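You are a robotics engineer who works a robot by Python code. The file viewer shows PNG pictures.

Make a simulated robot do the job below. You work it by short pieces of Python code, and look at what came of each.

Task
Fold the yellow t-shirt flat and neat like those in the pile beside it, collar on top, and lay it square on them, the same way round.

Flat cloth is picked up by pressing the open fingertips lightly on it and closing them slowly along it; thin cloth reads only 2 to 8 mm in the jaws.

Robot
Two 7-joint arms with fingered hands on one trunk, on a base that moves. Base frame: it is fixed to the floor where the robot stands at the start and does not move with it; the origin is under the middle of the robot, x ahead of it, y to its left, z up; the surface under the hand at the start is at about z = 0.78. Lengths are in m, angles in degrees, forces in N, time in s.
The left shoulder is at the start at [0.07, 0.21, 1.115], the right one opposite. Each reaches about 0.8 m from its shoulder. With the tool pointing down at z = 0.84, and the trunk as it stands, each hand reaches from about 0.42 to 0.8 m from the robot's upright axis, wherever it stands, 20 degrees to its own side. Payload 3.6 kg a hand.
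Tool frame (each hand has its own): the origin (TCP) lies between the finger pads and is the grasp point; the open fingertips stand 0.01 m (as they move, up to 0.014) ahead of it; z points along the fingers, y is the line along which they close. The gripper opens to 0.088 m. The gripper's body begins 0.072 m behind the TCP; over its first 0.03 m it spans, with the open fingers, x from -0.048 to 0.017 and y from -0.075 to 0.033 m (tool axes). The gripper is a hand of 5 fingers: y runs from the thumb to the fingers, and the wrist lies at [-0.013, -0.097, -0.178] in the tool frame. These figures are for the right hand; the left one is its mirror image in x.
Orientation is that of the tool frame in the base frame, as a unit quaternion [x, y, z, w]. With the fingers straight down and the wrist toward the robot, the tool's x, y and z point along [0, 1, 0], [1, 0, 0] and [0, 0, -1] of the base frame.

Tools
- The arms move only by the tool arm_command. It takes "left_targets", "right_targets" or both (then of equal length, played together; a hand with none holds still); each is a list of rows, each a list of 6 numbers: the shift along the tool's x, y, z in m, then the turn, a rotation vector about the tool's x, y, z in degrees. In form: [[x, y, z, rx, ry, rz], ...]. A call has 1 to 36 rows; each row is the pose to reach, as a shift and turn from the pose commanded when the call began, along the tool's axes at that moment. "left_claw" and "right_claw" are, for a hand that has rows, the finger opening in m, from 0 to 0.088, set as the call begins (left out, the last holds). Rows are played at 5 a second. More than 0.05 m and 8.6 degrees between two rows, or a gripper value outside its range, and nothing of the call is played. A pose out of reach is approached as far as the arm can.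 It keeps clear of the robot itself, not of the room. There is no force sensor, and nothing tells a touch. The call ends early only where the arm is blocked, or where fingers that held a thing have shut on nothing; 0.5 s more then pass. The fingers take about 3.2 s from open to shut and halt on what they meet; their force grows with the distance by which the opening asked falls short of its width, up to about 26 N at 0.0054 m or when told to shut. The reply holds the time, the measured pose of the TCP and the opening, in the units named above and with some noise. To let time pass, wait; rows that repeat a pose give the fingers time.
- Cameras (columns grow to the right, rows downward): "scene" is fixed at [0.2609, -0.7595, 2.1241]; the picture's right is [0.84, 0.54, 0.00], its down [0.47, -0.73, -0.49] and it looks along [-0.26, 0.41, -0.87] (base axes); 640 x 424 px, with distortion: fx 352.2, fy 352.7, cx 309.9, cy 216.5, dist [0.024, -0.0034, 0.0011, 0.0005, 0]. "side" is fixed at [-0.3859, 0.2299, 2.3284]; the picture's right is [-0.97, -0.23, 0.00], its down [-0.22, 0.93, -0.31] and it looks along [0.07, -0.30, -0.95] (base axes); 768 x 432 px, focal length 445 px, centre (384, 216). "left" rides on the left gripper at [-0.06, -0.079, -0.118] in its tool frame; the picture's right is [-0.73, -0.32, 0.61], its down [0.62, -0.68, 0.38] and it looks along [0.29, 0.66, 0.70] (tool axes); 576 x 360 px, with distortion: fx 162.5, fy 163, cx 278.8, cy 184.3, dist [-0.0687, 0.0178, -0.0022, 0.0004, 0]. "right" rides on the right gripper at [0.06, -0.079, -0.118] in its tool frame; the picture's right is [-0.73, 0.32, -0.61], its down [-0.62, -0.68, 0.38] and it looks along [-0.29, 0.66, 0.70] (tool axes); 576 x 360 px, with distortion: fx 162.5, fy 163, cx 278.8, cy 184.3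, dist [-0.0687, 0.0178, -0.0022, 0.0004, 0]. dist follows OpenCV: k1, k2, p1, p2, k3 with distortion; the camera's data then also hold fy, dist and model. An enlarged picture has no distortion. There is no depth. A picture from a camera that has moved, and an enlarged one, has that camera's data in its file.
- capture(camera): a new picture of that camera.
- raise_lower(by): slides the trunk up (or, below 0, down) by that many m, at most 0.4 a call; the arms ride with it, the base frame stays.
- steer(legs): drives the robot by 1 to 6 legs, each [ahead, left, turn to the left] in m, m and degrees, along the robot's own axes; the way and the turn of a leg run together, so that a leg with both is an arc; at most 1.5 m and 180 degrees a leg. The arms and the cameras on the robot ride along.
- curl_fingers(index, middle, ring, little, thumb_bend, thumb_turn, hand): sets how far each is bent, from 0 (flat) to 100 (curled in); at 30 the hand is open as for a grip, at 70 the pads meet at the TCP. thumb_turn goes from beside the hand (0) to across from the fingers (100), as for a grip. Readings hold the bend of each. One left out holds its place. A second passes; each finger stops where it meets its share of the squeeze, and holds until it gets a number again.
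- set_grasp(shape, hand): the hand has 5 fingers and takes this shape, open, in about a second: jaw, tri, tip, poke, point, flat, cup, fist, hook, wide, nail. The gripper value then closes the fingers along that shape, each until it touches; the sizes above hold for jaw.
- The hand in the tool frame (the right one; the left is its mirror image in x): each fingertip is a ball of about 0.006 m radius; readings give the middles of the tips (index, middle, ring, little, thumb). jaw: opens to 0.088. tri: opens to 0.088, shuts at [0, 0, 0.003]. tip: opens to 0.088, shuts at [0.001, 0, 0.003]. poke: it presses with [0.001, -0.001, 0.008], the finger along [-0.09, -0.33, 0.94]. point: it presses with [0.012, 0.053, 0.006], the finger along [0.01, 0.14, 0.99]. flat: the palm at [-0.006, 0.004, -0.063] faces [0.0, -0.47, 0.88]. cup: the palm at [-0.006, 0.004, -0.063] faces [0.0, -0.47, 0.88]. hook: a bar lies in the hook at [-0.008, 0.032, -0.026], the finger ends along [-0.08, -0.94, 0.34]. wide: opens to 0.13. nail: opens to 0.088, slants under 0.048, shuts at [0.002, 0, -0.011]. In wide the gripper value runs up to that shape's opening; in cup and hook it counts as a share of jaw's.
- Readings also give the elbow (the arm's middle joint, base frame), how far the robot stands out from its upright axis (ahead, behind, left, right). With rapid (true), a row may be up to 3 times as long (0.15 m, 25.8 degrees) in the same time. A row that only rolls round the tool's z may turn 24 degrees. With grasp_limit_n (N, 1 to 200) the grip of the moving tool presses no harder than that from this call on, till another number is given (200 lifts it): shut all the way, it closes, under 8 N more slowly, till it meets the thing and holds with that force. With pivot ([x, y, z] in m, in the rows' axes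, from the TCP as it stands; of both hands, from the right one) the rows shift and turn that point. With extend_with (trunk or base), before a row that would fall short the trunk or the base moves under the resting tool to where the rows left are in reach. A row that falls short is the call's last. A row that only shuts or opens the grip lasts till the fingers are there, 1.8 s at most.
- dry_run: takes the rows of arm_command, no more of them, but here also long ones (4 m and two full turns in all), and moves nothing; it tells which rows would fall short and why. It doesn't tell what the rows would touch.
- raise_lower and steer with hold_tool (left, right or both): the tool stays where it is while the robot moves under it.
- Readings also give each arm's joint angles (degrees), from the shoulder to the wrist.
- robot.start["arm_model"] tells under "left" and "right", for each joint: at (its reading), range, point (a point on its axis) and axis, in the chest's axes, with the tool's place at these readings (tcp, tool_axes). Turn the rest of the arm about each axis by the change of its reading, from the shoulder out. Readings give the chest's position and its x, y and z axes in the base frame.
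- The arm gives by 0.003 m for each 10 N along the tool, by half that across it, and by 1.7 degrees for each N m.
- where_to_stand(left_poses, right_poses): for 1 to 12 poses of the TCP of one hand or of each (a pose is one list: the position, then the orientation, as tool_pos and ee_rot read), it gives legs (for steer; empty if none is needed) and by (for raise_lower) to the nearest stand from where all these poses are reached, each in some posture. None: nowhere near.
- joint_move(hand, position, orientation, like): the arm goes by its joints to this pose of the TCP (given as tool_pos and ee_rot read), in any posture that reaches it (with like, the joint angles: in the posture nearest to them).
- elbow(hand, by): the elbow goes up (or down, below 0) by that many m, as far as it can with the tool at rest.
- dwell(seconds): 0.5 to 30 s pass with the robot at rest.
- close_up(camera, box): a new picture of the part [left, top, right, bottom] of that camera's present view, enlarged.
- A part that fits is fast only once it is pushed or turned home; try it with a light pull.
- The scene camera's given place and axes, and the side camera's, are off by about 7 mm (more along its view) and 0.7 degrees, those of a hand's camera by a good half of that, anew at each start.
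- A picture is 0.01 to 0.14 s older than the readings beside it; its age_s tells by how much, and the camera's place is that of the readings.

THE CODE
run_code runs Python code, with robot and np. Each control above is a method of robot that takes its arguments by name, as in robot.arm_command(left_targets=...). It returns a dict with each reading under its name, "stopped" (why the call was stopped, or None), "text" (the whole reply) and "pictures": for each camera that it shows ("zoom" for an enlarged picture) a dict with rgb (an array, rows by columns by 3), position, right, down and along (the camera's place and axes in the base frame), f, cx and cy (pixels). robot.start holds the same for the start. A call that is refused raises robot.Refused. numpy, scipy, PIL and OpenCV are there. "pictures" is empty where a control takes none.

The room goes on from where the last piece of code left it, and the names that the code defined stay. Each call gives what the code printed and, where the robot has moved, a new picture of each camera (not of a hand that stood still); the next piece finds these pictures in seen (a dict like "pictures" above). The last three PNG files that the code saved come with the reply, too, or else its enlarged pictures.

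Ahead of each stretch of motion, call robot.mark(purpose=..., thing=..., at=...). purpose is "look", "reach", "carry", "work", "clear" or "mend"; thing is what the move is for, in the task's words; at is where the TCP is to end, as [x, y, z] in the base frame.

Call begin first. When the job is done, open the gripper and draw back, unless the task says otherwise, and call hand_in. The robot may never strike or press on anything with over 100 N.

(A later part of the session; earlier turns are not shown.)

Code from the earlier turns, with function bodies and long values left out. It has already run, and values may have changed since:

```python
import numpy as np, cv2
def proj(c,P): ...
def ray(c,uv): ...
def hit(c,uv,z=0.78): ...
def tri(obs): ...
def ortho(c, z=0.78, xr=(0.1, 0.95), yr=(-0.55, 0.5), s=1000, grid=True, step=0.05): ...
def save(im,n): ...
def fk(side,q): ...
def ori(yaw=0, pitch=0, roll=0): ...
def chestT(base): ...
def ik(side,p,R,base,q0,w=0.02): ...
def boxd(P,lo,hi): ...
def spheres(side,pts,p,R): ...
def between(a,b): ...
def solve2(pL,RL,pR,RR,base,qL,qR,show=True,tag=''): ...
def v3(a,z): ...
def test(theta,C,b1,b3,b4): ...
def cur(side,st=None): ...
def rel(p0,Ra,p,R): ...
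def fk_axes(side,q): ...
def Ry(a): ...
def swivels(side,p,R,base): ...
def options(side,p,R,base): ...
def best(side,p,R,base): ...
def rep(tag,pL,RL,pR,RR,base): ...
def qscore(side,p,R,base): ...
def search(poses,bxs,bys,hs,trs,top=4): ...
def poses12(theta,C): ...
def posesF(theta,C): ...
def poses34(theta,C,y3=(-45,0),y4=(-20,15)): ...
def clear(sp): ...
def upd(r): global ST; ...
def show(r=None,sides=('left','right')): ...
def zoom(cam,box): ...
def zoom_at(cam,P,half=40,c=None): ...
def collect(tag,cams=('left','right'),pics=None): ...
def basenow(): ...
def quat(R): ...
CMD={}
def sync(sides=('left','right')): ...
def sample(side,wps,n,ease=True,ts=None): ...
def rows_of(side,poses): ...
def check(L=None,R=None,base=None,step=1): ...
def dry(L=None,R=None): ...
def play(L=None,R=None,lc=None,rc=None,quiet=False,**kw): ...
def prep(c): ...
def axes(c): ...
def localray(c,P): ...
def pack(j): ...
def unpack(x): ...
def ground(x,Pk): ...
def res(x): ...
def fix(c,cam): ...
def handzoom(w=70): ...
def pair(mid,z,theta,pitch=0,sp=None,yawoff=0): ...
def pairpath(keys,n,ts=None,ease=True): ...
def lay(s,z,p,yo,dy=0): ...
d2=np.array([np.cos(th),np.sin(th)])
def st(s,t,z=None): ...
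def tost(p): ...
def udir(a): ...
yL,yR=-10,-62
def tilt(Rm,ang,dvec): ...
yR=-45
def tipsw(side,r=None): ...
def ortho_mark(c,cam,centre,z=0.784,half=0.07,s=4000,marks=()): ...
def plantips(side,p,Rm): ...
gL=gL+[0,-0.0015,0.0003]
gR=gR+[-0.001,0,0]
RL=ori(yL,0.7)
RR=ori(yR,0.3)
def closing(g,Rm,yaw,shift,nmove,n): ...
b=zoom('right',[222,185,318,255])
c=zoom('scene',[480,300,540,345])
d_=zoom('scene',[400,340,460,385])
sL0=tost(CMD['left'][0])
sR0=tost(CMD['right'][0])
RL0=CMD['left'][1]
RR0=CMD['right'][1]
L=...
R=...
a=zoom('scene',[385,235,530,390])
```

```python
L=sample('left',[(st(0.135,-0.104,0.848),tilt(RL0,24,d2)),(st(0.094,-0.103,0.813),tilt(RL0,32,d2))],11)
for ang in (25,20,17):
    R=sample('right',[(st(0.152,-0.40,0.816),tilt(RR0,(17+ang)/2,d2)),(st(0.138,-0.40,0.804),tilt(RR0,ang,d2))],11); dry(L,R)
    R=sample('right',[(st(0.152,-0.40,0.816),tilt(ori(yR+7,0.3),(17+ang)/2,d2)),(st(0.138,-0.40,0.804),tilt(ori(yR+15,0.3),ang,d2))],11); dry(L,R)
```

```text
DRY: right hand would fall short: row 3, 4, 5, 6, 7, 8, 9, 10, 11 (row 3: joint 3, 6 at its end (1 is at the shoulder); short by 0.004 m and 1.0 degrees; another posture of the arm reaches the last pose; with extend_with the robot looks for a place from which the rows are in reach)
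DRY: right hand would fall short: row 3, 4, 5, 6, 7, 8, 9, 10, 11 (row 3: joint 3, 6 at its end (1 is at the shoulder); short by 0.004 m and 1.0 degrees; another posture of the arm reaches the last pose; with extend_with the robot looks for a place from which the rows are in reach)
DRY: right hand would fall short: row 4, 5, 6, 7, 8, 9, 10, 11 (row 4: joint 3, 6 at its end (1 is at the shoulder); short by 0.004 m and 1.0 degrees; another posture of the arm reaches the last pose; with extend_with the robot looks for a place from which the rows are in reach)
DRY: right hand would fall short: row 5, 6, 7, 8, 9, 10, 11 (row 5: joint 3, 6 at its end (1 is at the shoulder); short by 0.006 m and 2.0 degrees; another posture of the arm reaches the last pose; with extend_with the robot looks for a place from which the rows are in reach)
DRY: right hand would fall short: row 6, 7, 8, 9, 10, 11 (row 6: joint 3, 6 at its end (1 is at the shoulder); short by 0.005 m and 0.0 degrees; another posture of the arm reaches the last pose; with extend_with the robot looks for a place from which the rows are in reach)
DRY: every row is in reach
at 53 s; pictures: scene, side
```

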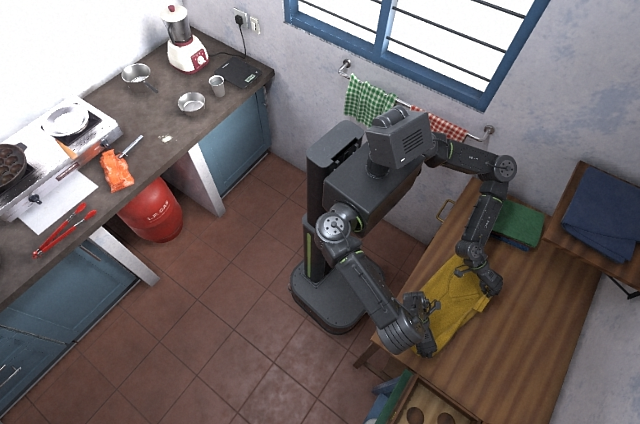

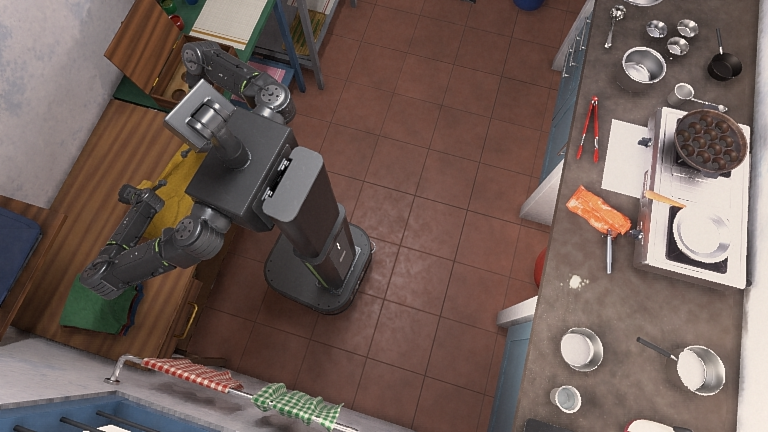

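```python
R=sample('right',[(st(0.153,-0.401,0.816),tilt(ori(-31,0.3),18,d2)),(st(0.138,-0.402,0.804),tilt(ori(-17,0.3),21,d2))],11)
ext=[(st(0.12,-0.402,0.808),R[-1][1]),(st(0.10,-0.402,0.812),tilt(ori(-15,0.3),20,d2)),(st(0.09,-0.402,0.84),tilt(ori(-10,0.3),15,d2))]
dry(None,R+ext)
t_=robot.dry_run(left_targets=rows_of('left',L),right_targets=rows_of('right',R))['text']
if 'every row is in reach' in t_:
    play(L,R)
    hz=handzoom(110)
    a=zoom('scene',[385,235,530,390]);save(a['rgb'],'a.png')
    save(ortho(fix(a,'scene'),z=0.786,xr=(0.3,0.75),yr=(-0.5,0.15),s=1600),'c.png')
else: print(t_)
```

```text
DRY: every row is in reach
stopped None clock 56.2 base [0.0362, -0.1366, -10.2] chest [0.0407, -0.1397, 1.2354]
left [0.5108, -0.0696, 0.8142] [-9.  32.6 -3.3] w 0.0 q [46.8, 46.4, -108.0, 111.5, -37.3, -74.3, 117.9] el [0.339, 0.227, 1.07] bend [70.0, 71.0, 72.0, 72.0, 69.0, 100.0]
right [0.4723, -0.3718, 0.8049] [-17.1  21.    0.5] w 0.0 q [77.5, 29.1, -140.0, 110.5, -4.1, -80.9, 137.7] el [0.309, -0.536, 1.154] bend [70.0, 71.0, 72.0, 72.0, 70.0, 100.0]
  err mm left [-0.8  1.   1.2] tips [[-0.0049, 0.0036, 0.0045], [0.0096, 0.0009, 0.0049], [0.0235, -0.0025, -0.0003], [0.0349, 0.0007, -0.0094], [0.0001, -0.0081, 0.0026]]
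  err mm right [-0.8 -1.5  0.9] tips [[0.0064, 0.0022, 0.0043], [-0.009, 0.0001, 0.0044], [-0.0222, -0.0019, 0.0], [-0.0352, 0.0, -0.0105], [-0.0001, -0.0028, 0.0029]]
at 57 s; pictures: scene, right, left, side, hands.png, a.png, c.png
```

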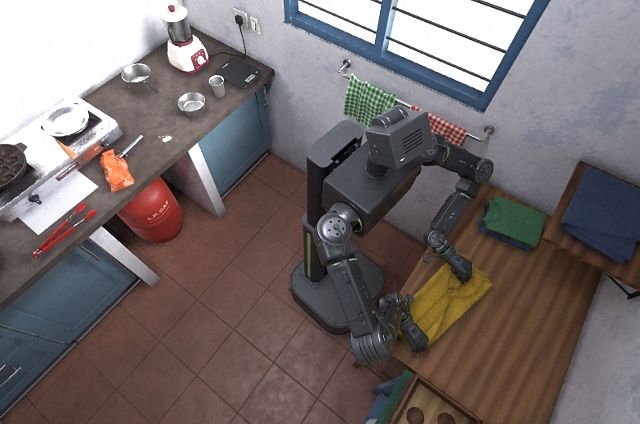

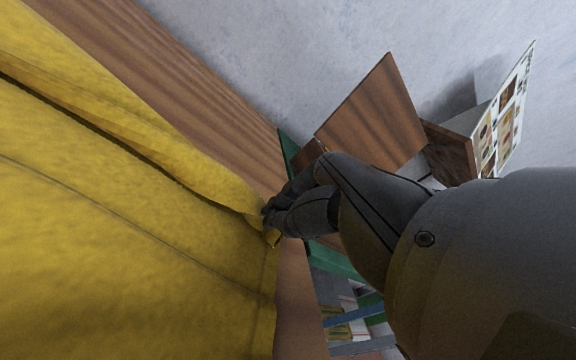

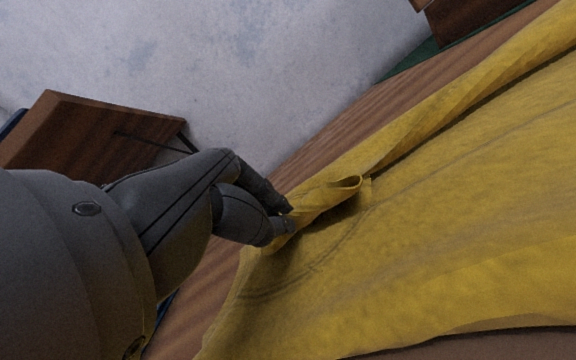

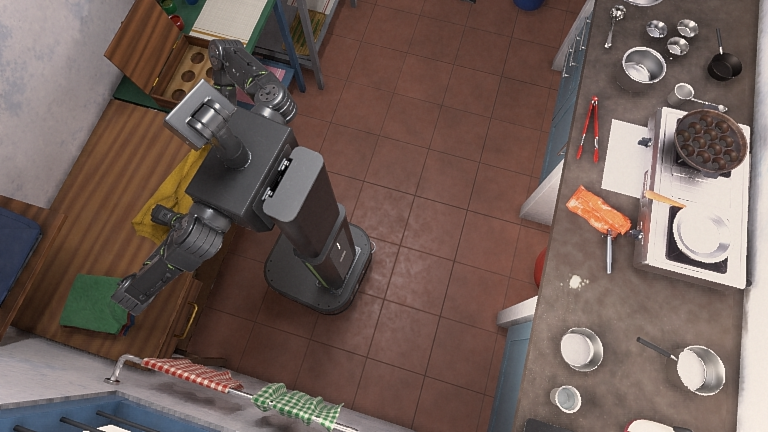

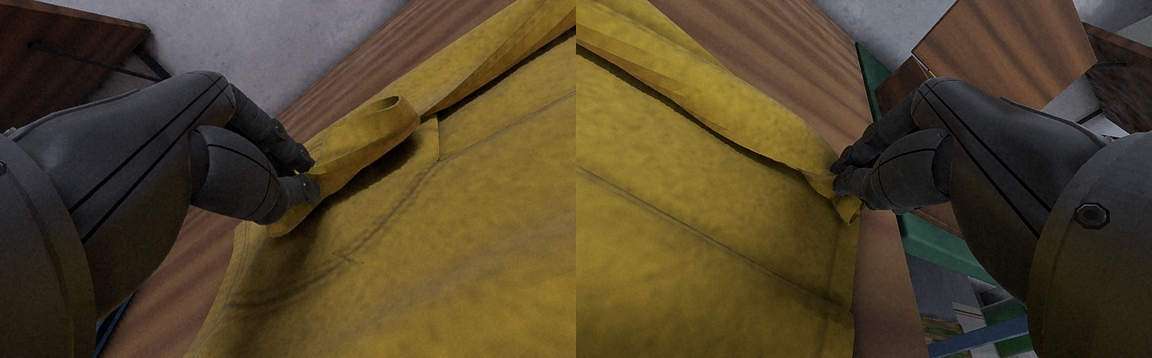

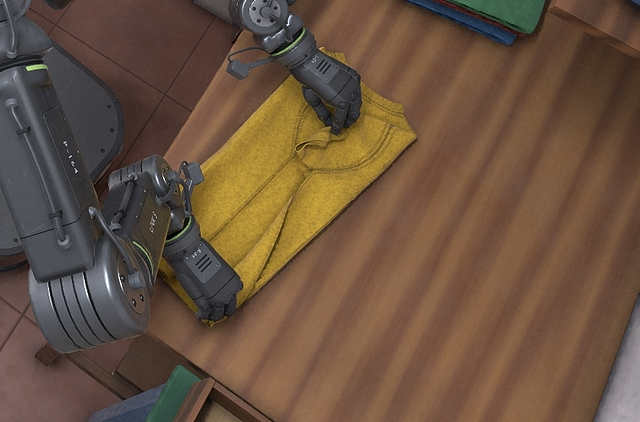

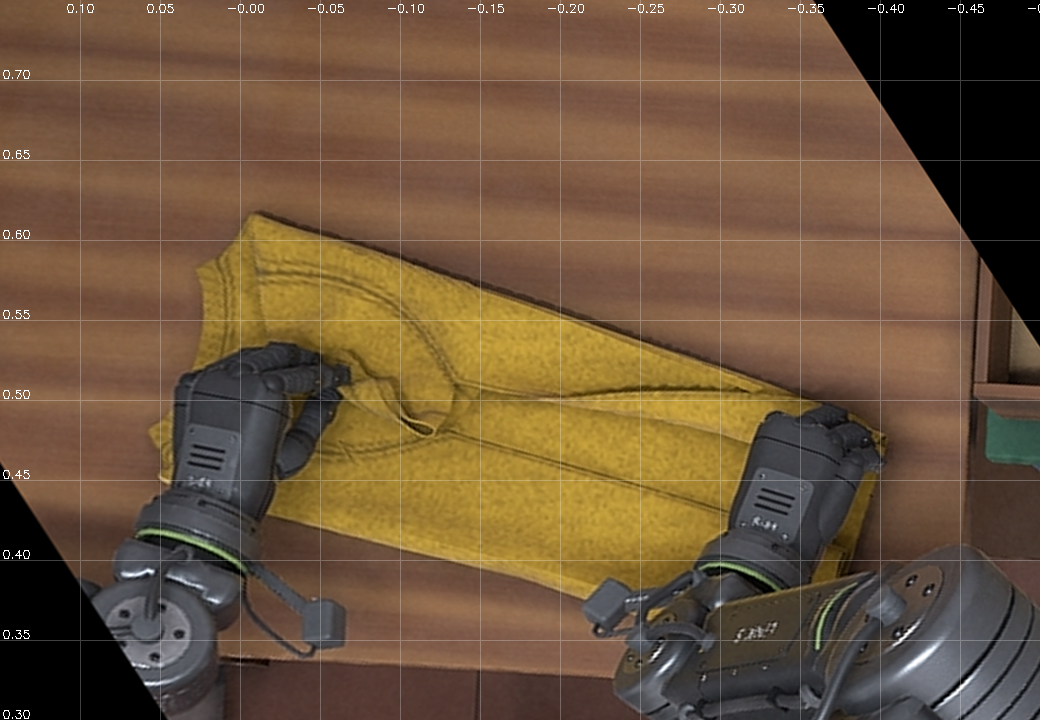

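```python
Lk=[(st(0.085,-0.103,0.815),tilt(RL0,29,d2)),(st(0.06,-0.103,0.816),tilt(RL0,18,d2)),(st(0.035,-0.103,0.824),tilt(RL0,12,d2)),(st(0.028,-0.11,0.865),tilt(RL0,10,d2))]
Rk=[(st(0.129,-0.402,0.804),tilt(ori(-16,0.3),17,d2)),(st(0.112,-0.402,0.805),tilt(ori(-14,0.3),7,d2)),(st(0.098,-0.402,0.812),tilt(ori(-12,0.3),4,d2)),(st(0.095,-0.40,0.855),tilt(ori(-5,0.3),4,d2))]
L=sample('left',Lk,16,ease=False,ts=[0,5,9,12,16]);R=sample('right',Rk,16,ease=False,ts=[0,5,9,12,16])
t_=robot.dry_run(left_targets=rows_of('left',L),right_targets=rows_of('right',R))['text']
if 'every row is in reach' in t_:
    robot.mark(purpose='clear',thing='yellow t-shirt (second fold)',at=[float(x) for x in L[-1][0]])
    play(L,R,lc=0.026,rc=0.024)
    hz=handzoom(130)
    a=zoom('scene',[375,235,510,390]);save(a['rgb'],'a.png')
    save(ortho(fix(a,'scene'),z=0.786,xr=(0.3,0.75),yr=(-0.5,0.15),s=1600),'c.png')
else: print(t_)
```

```text
stopped None clock 60.8 base [0.0362, -0.1366, -10.2] chest [0.0405, -0.1397, 1.2348]
left [0.445, -0.0588, 0.8659] [-9.8 10.7 -1. ] w 0.0259 q [47.5, 55.1, -96.7, 134.4, -6.0, -78.9, 95.7] el [0.327, 0.262, 1.098] bend [58.0, 58.0, 58.0, 59.0, 58.0, 100.0]
right [0.4315, -0.3584, 0.8557] [-4.8  4.3 -0.8] w 0.0251 q [79.2, 46.8, -124.2, 125.8, 10.3, -66.9, 105.0] el [0.251, -0.601, 1.176] bend [59.0, 59.0, 59.0, 60.0, 59.0, 100.0]
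  err mm left [-1.2  0.7  0.9] tips [[-0.0051, 0.0185, 0.0035], [0.0096, 0.0188, 0.0026], [0.0233, 0.0194, 0.0002], [0.0359, 0.0206, -0.0105], [-0.0001, -0.0192, 0.0025]]
  err mm right [-0.7 -1.6  0.7] tips [[0.0049, 0.0173, 0.0029], [-0.0085, 0.0171, 0.0035], [-0.0232, 0.0188, -0.0006], [-0.0364, 0.0197, -0.01], [0.0005, -0.0188, 0.0013]]
at 61 s; pictures: scene, right, left, side, hands.png, a.png, c.png
```

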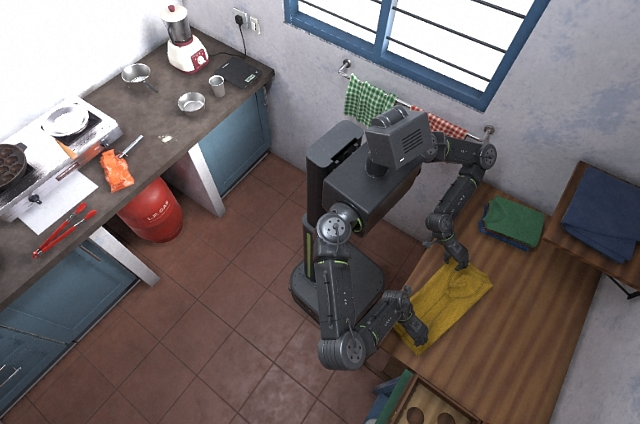

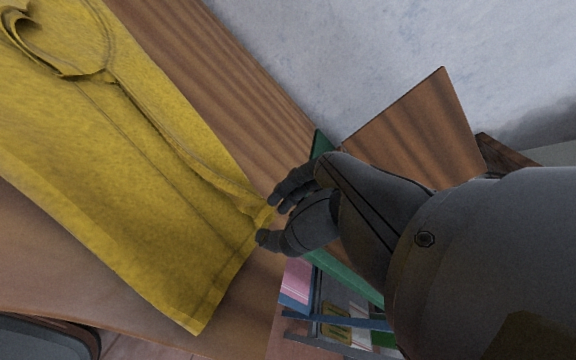

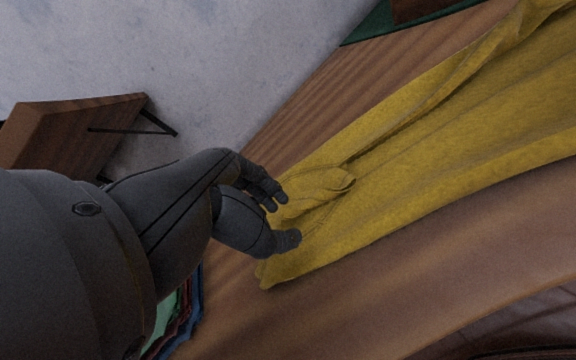

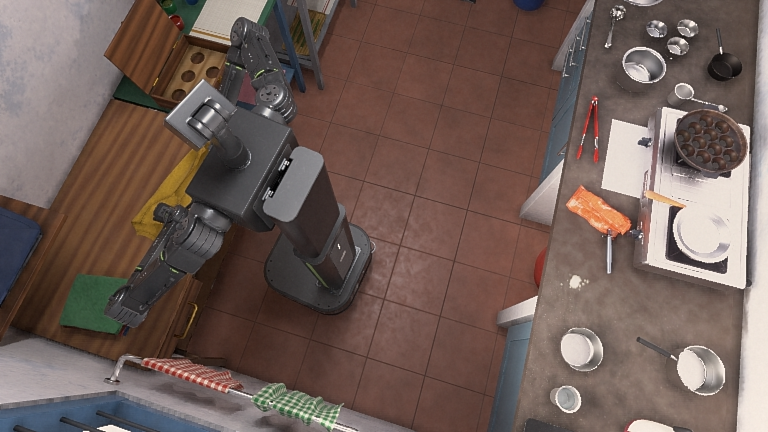

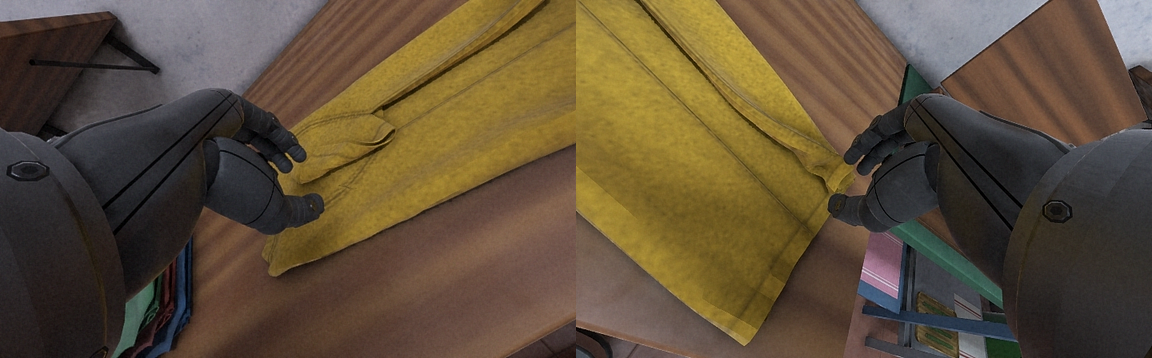

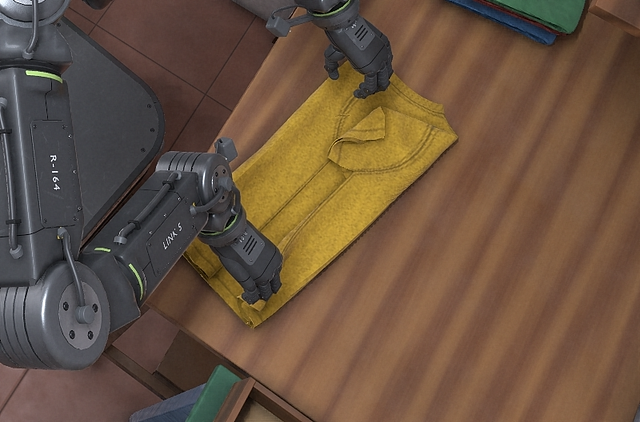

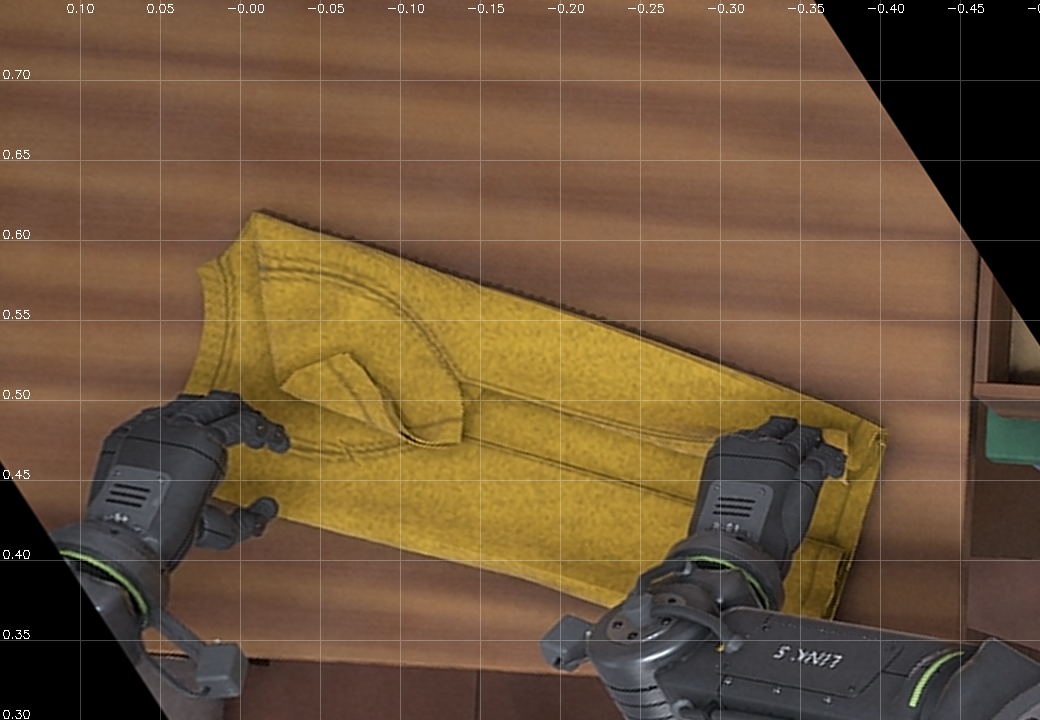

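```python
a=zoom('scene',[440,268,495,308]);b=zoom('right',[0,0,150,100]);c=zoom('right',[200,160,300,240]);d_=zoom('left',[260,140,390,240]);e_=zoom('scene',[390,320,445,360])
save(np.hstack([a['rgb'],e_['rgb']]),'a.png');save(np.hstack([b['rgb'],d_['rgb']]),'b.png');save(c['rgb'],'c.png')
```

```text
at 61 s; pictures: a.png, b.png, c.png
```

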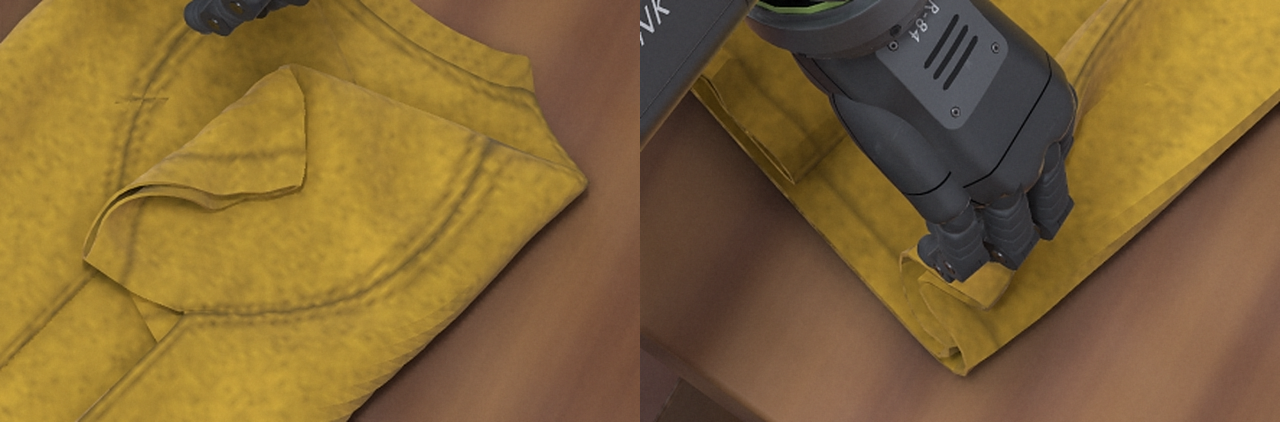

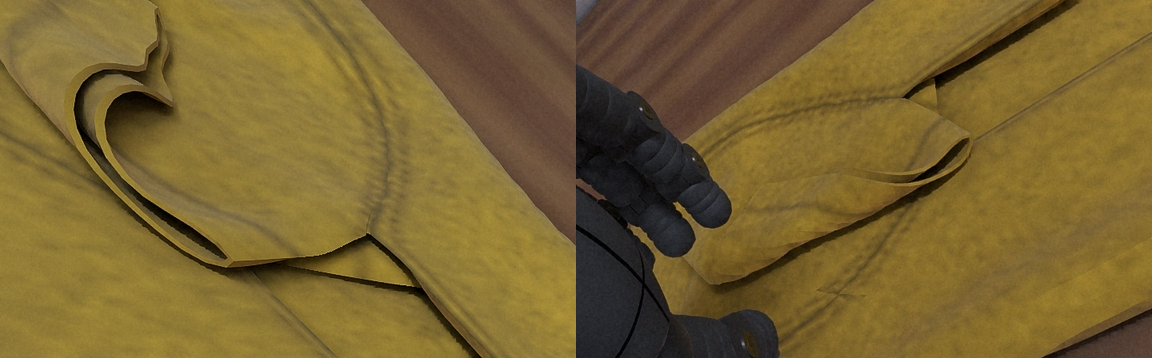

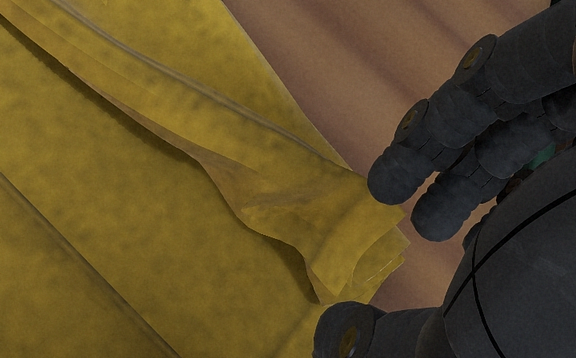

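```python
A_,B_,C_,D_,E_=fix(a,'scene'),fix(b,'right'),fix(c,'right'),fix(d_,'left'),fix(e_,'scene')
def T(n,obs):
    p,e=tri(obs); print(n,p,'st',tost(p),np.round(np.array(e)*1000,1)); return p
T('sleeve low corner',[(A_,(84,260)),(B_,(229,267)),(D_,(971-576,139))])
T('armpit',[(A_,(184,313)),(B_,(368,234)),(D_,(905-576,98))])
T('sleeve1 corner',[(A_,(156,341)),(B_,(421,287))])
T('ear tip',[(A_,(302,189)),(B_,(160,12))])
T('ear fold top end',[(A_,(290,66)),(D_,(706-576,283))])
# height map by plane sweep between views
def heightmap(views,centre,half=0.07,s=1500,zs=np.arange(0.779,0.815,0.001),win=13):
    xr=(centre[0]-half,centre[0]+half);yr=(centre[1]-half,centre[1]+half);sc=[]
    for z in zs:
        ims=[]
        for v in views:
            im=ortho(v,z,xr,yr,s,False).astype(np.float32);g=np.log(im[...,0]+im[...,1]+8)
            hp=cv2.GaussianBlur(g,(0,0),1.2)-cv2.GaussianBlur(g,(0,0),5); ok=(im[...,0]>1.6*im[...,2])&(im[...,1]>1.5*im[...,2])
            ims.append((hp*ok,ok))
        tot=0;cnt=0
        for i in range(len(ims)):
            for j in range(i+1,len(ims)):
                bl=lambda x:cv2.GaussianBlur(x.astype(np.float32),(0,0),win/2)
                w=(bl(ims[i][1]&ims[j][1])>0.8)
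                tot=tot+w*bl(ims[i][0]*ims[j][0])/np.sqrt(bl(ims[i][0]**2)*bl(ims[j][0]**2)+1e-9);cnt=cnt+w
        sc.append(tot/np.maximum(cnt,1))
    sc=np.array(sc);return zs[sc.argmax(0)],sc.max(0),xr,yr
def printmap(hm,step=15,s=1500,thr=0.45):
    Z,Sc,xr,yr=hm
    print('      '+' '.join('%5.0f'%((yr[1]-j/s)*1000) for j in range(0,Z.shape[1],step)))
    for i in range(0,Z.shape[0],step): print('%5.0f '%((xr[1]-i/s)*1000)+' '.join(('%5.0f'%((Z[i,j]-0.78)*1000) if Sc[i,j]>thr else '    .') for j in range(0,Z.shape[1],step)))
printmap(heightmap([A_,B_,D_],(0.515,-0.09)))
f_=fix(zoom('scene',[405,290,465,335]),'scene');g_=fix(zoom('right',[120,110,290,260]),'right')
printmap(heightmap([E_,f_,g_],(0.45,-0.33),half=0.08))
```

```text
sleeve low corner [ 0.4721 -0.1414  0.7923] st [ 0.0751 -0.1819] [0.9 0.5 0.6]
armpit [ 0.5097 -0.1408  0.793 ] st [ 0.1111 -0.1711] [1.4 0.4 1.7]
sleeve1 corner [ 0.5072 -0.1556  0.7906] st [ 0.1127 -0.186 ] [1.7 1.7]
ear tip [ 0.5284 -0.0737  0.7966] st [ 0.111  -0.1014] [0.5 0.5]
ear fold top end [ 0.5077 -0.0302  0.797 ] st [ 0.0793 -0.0652] [1.2 1.2]
        -20   -30   -40   -50   -60   -70   -80   -90  -100  -110  -120  -130  -140  -150
  585     .     .     .     .     .     .    18    19     .    15     .     .     .     .
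  575     .     .     .     .     .     .    17    18    17    16    15    13    10     .
  565     .     .     .     .     .    22    17    16    14     .    20    16    15    15
  555     .     .     .     .     .     .     .    14    13    13    15     .     .    20
  545     .     .     .     .     .     .    11    11    11    12    13    17    19    19
  535     .     .     .     .     .     1     .    11    11    11    13    13    16     .
  525     .    16     .     .     .     2     .     .    11    11    11    13    14    15
  515    19    18     .     .    19    19     .    20     .    11    12    14    14     8
  505     .    16    14    13    20    20    21    21     .     .    13    14     .     .
  495    25     .    14    13    13    14    22     .     .    21    11    13    13     .
  485     .     .     .     .    14    15    13     .     .     .     .     .    14     .
  475     .     .     .     5     6     6     5     4     .     .     .    16     .     3
  465     .     .     .     .     6     6     5     5     5     .     .    15     .     7
  455     .     .     .     .     .     .     7     7     7     7     .     .     7     .
       -250  -260  -270  -280  -290  -300  -310  -320  -330  -340  -350  -360  -370  -380  -390  -400
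  530     .    -1    21    26     .     .     .     .     .     .     .     .     .     .     .     .
  520     3    13    19    30    34     .     .     .     .     .     .     .     .     .     .     .
  510    10     9    11    33    34    34    13    13     .     .     .     .     .     .     .     .
  500     .     .     7    10     .     .     .    16     .     .    10     .     .     .     .     .
  490     .     .     .    31     .     .     .     .     .     .     .     .     .     .     .     .
  480    30     .     .     .    23    10     .     .     .     .     .     .     .     .     2     .
  470     9     9     .     .    24     .     .     .     .     .     .     .     .     .     .     .
  460     2     .    11     .     .     .     .     .     .     .     .     .     .     .     .     .
  450     3     3     4     .     .     .     .     .     .     .     .     .     .     .     .     .
  440     4     4     5     .     .     .     .     .     .     .     .     .     .     .     .     .
  430     8     7     6     .     .     .     .     .     .     .     .     .     5     6     .     .
  420    10     7     6     .     .     .     .     .     .     .     .     8     6     6     .     .
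  410     7     .     .     .     .     .     .     .     .     .     .     .     6     6     .     .
  400     .     .     .     .     .     .     .     .     .     .     8     .     .     .     .     .
  390     .     .     .     .     .     .     .     .     .     .     .     .     .     .     .     .
  380     .     .     .     .     .     .     .     .     .     .     .     .     .     .     .     .
at 61 s; pictures: 164_zoom.png, 165_zoom.png
```

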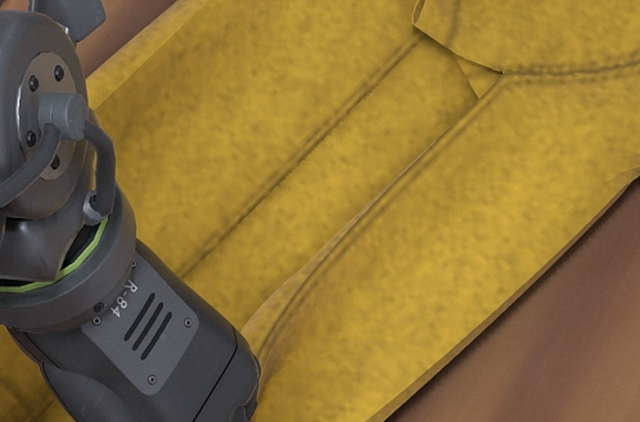

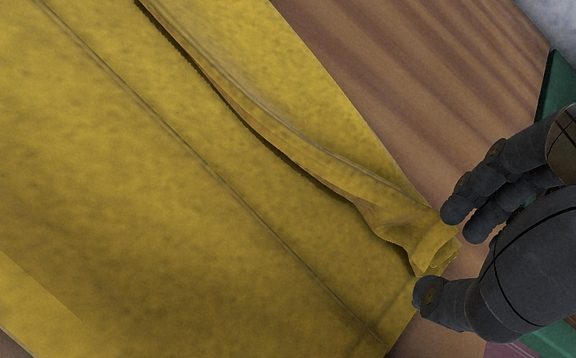

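```python
RLs=ori(-15,0.5);RRs=ori(-15,0.5)
L=sample('left',[(st(0.09,-0.113,0.855),ori(-12,5)),(st(0.137,-0.116,0.822),RLs)],7)
R=sample('right',[(st(0.13,-0.402,0.85),ori(-10,2)),(st(0.163,-0.408,0.825),RRs)],7)
dry(L,R)
robot.mark(purpose='reach',thing='yellow t-shirt (turned-back sleeve tip and hem corner)',at=[float(x) for x in st(0.135,-0.116,0.803)])
play(L,R,lc=0.0,rc=0.0)
a=zoom('left',[240,190,400,320]);b=zoom('right',[180,180,320,320]);e_=zoom('scene',[390,320,445,365])
save(np.hstack([a['rgb'],b['rgb']]),'a.png');save(e_['rgb'],'b.png')
save(np.hstack([ortho_mark(b,'right',(0.45,-0.38),z=0.793),ortho_mark(e_,'scene',(0.45,-0.38),z=0.793)]),'c.png')
```

```text
DRY: every row is in reach
stopped None clock 62.7 base [0.0362, -0.1366, -10.2] chest [0.0413, -0.14, 1.2346]
left [0.5489, -0.0944, 0.8225] [-15.1   0.5   0.2] w 0.0 q [57.1, 43.4, -93.6, 106.5, 19.6, -60.6, 79.6] el [0.376, 0.207, 1.101] bend [70.0, 71.0, 71.0, 71.0, 70.0, 100.0]
right [0.4947, -0.3843, 0.8258] [-15.    0.5   0.2] w 0.0 q [78.4, 41.1, -120.8, 108.4, 22.1, -59.8, 105.5] el [0.274, -0.58, 1.17] bend [68.0, 71.0, 71.0, 71.0, 70.0, 100.0]
  err mm left [-0.6  0.3  0.5] tips [[-0.0043, 0.001, 0.0026], [0.0092, 0.0017, 0.003], [0.023, 0.0016, 0.0016], [0.0352, 0.0038, -0.0101], [0.0017, -0.0037, 0.0024]]
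  err mm right [-0.8 -1.4  0.8] tips [[0.0061, 0.0043, 0.0038], [-0.0089, 0.0021, 0.003], [-0.0235, 0.0015, -0.0001], [-0.0356, 0.004, -0.0095], [-0.0003, -0.0001, 0.001]]
at 63 s; pictures: scene, right, left, side, a.png, b.png, c.png
```

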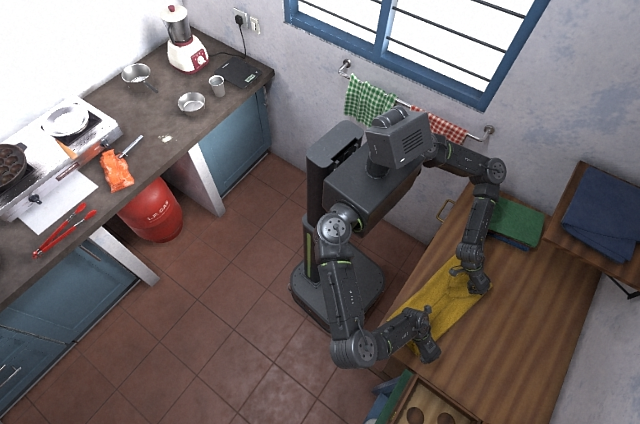

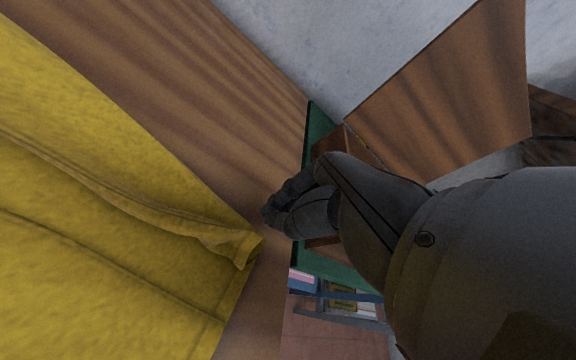

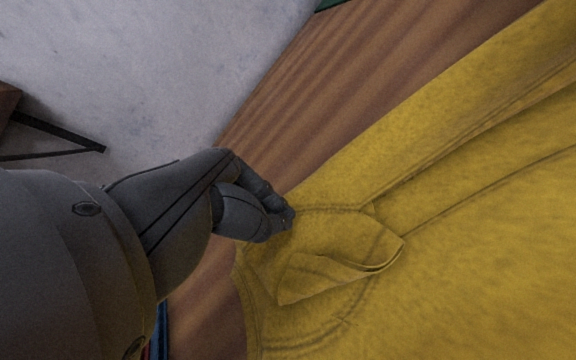

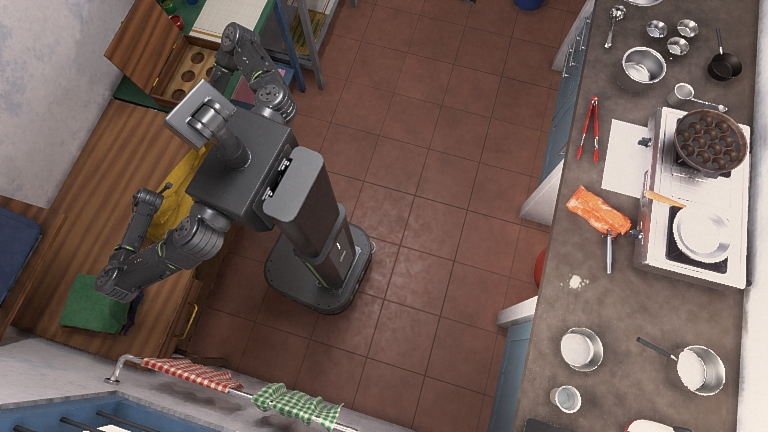

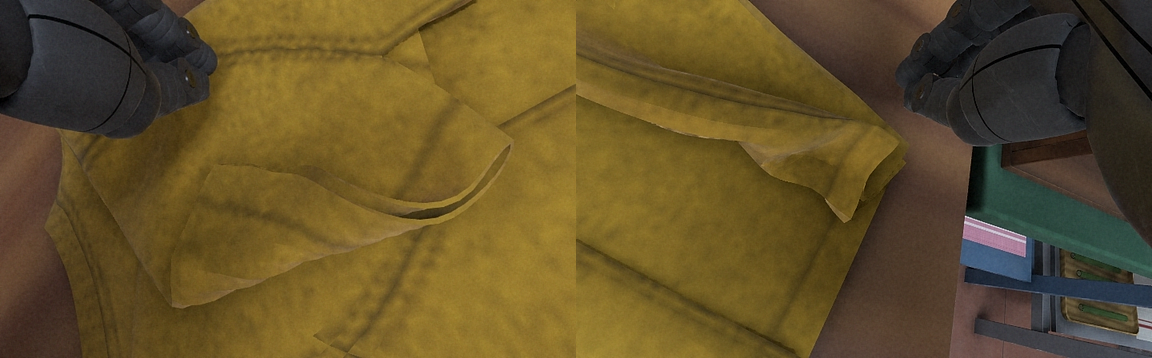

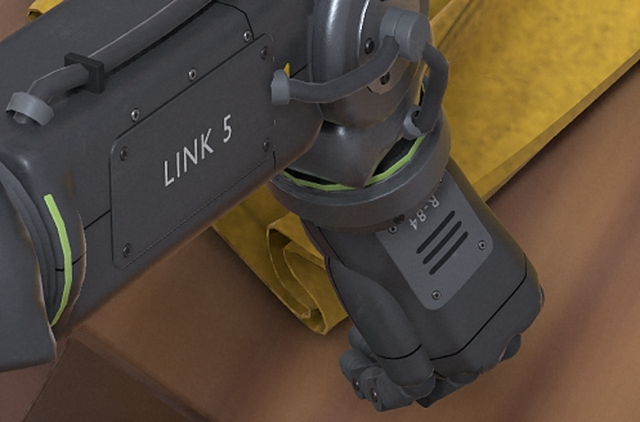

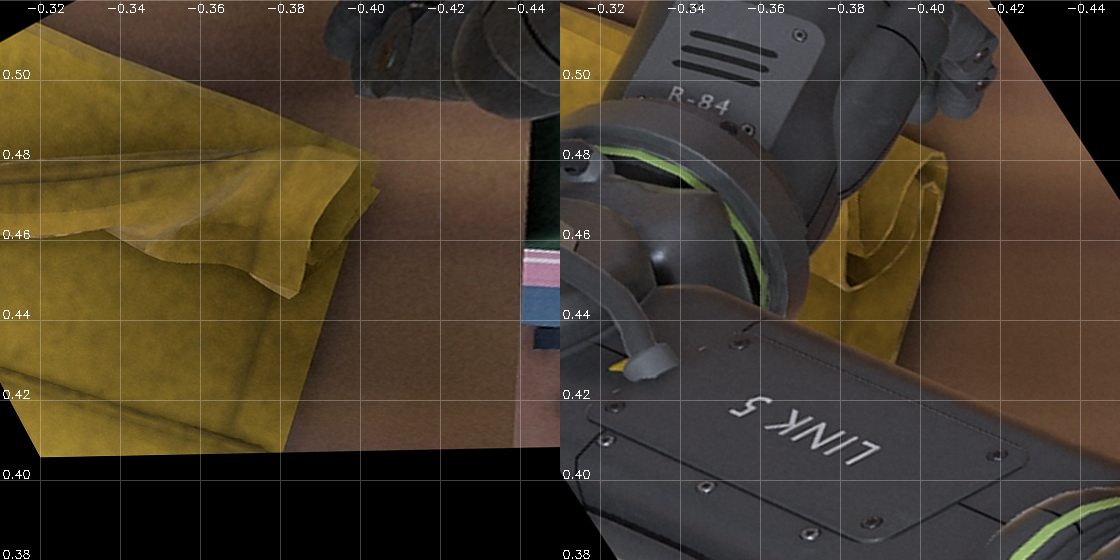

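```python
Lk=[(st(0.133,-0.116,0.8035),RLs),(st(0.115,-0.115,0.8015),RLs),(st(0.075,-0.113,0.8015),RLs),(st(0.042,-0.111,0.802),RLs),(st(0.03,-0.111,0.815),RLs),(st(0.03,-0.12,0.855),ori(-12,3))]
Rk=[(st(0.164,-0.403,0.809),RRs),(st(0.148,-0.402,0.808),RRs),(st(0.12,-0.402,0.804),RRs),(st(0.092,-0.402,0.802),RRs),(st(0.082,-0.402,0.815),ori(-13,0.5)),(st(0.088,-0.402,0.855),ori(-3,3))]
ts=[0,3,5.5,10,14,16,19]
L=sample('left',Lk,19,ease=False,ts=ts);R=sample('right',Rk,19,ease=False,ts=ts)
t_=robot.dry_run(left_targets=rows_of('left',L),right_targets=rows_of('right',R))['text']
if 'every row is in reach' in t_:
    robot.mark(purpose='work',thing='yellow t-shirt (smooth sleeve tip and hem corner flat)',at=[float(x) for x in Lk[3][0]])
    play(L,R)
    hz=handzoom(130)
    a=zoom('scene',[375,235,510,390]);save(a['rgb'],'a.png')
    save(ortho(fix(a,'scene'),z=0.786,xr=(0.3,0.75),yr=(-0.5,0.15),s=1600),'c.png')
else: print(t_)
```

```text
stopped None clock 67.2 base [0.0362, -0.1366, -10.2] chest [0.0406, -0.1398, 1.2347]
left [0.4449, -0.0687, 0.8557] [-11.9   3.   -0.1] w 0.0 q [51.0, 52.6, -96.0, 131.4, 6.2, -77.1, 91.0] el [0.341, 0.25, 1.101] bend [72.0, 71.0, 71.0, 71.0, 70.0, 100.0]
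right [0.4236, -0.3582, 0.8555] [-2.9  2.8 -0.1] w 0.0 q [79.9, 48.2, -124.9, 126.8, 11.0, -64.4, 103.4] el [0.246, -0.606, 1.18] bend [71.0, 74.0, 71.0, 71.0, 70.0, 100.0]
  err mm left [-0.5  0.9  0.7] tips [[-0.0071, 0.0005, 0.0007], [0.0094, 0.0018, 0.0036], [0.023, 0.0016, 0.0016], [0.0357, 0.0035, -0.0101], [0.0012, 0.0049, 0.0006]]
  err mm right [-1.3 -1.4  0.5] tips [[0.0069, 0.0024, 0.0028], [-0.0087, -0.0033, -0.0014], [-0.0235, 0.0015, -0.0001], [-0.0356, 0.004, -0.0095], [-0.0014, 0.0074, -0.001]]
at 68 s; pictures: scene, right, left, side, hands.png, a.png, c.png
```

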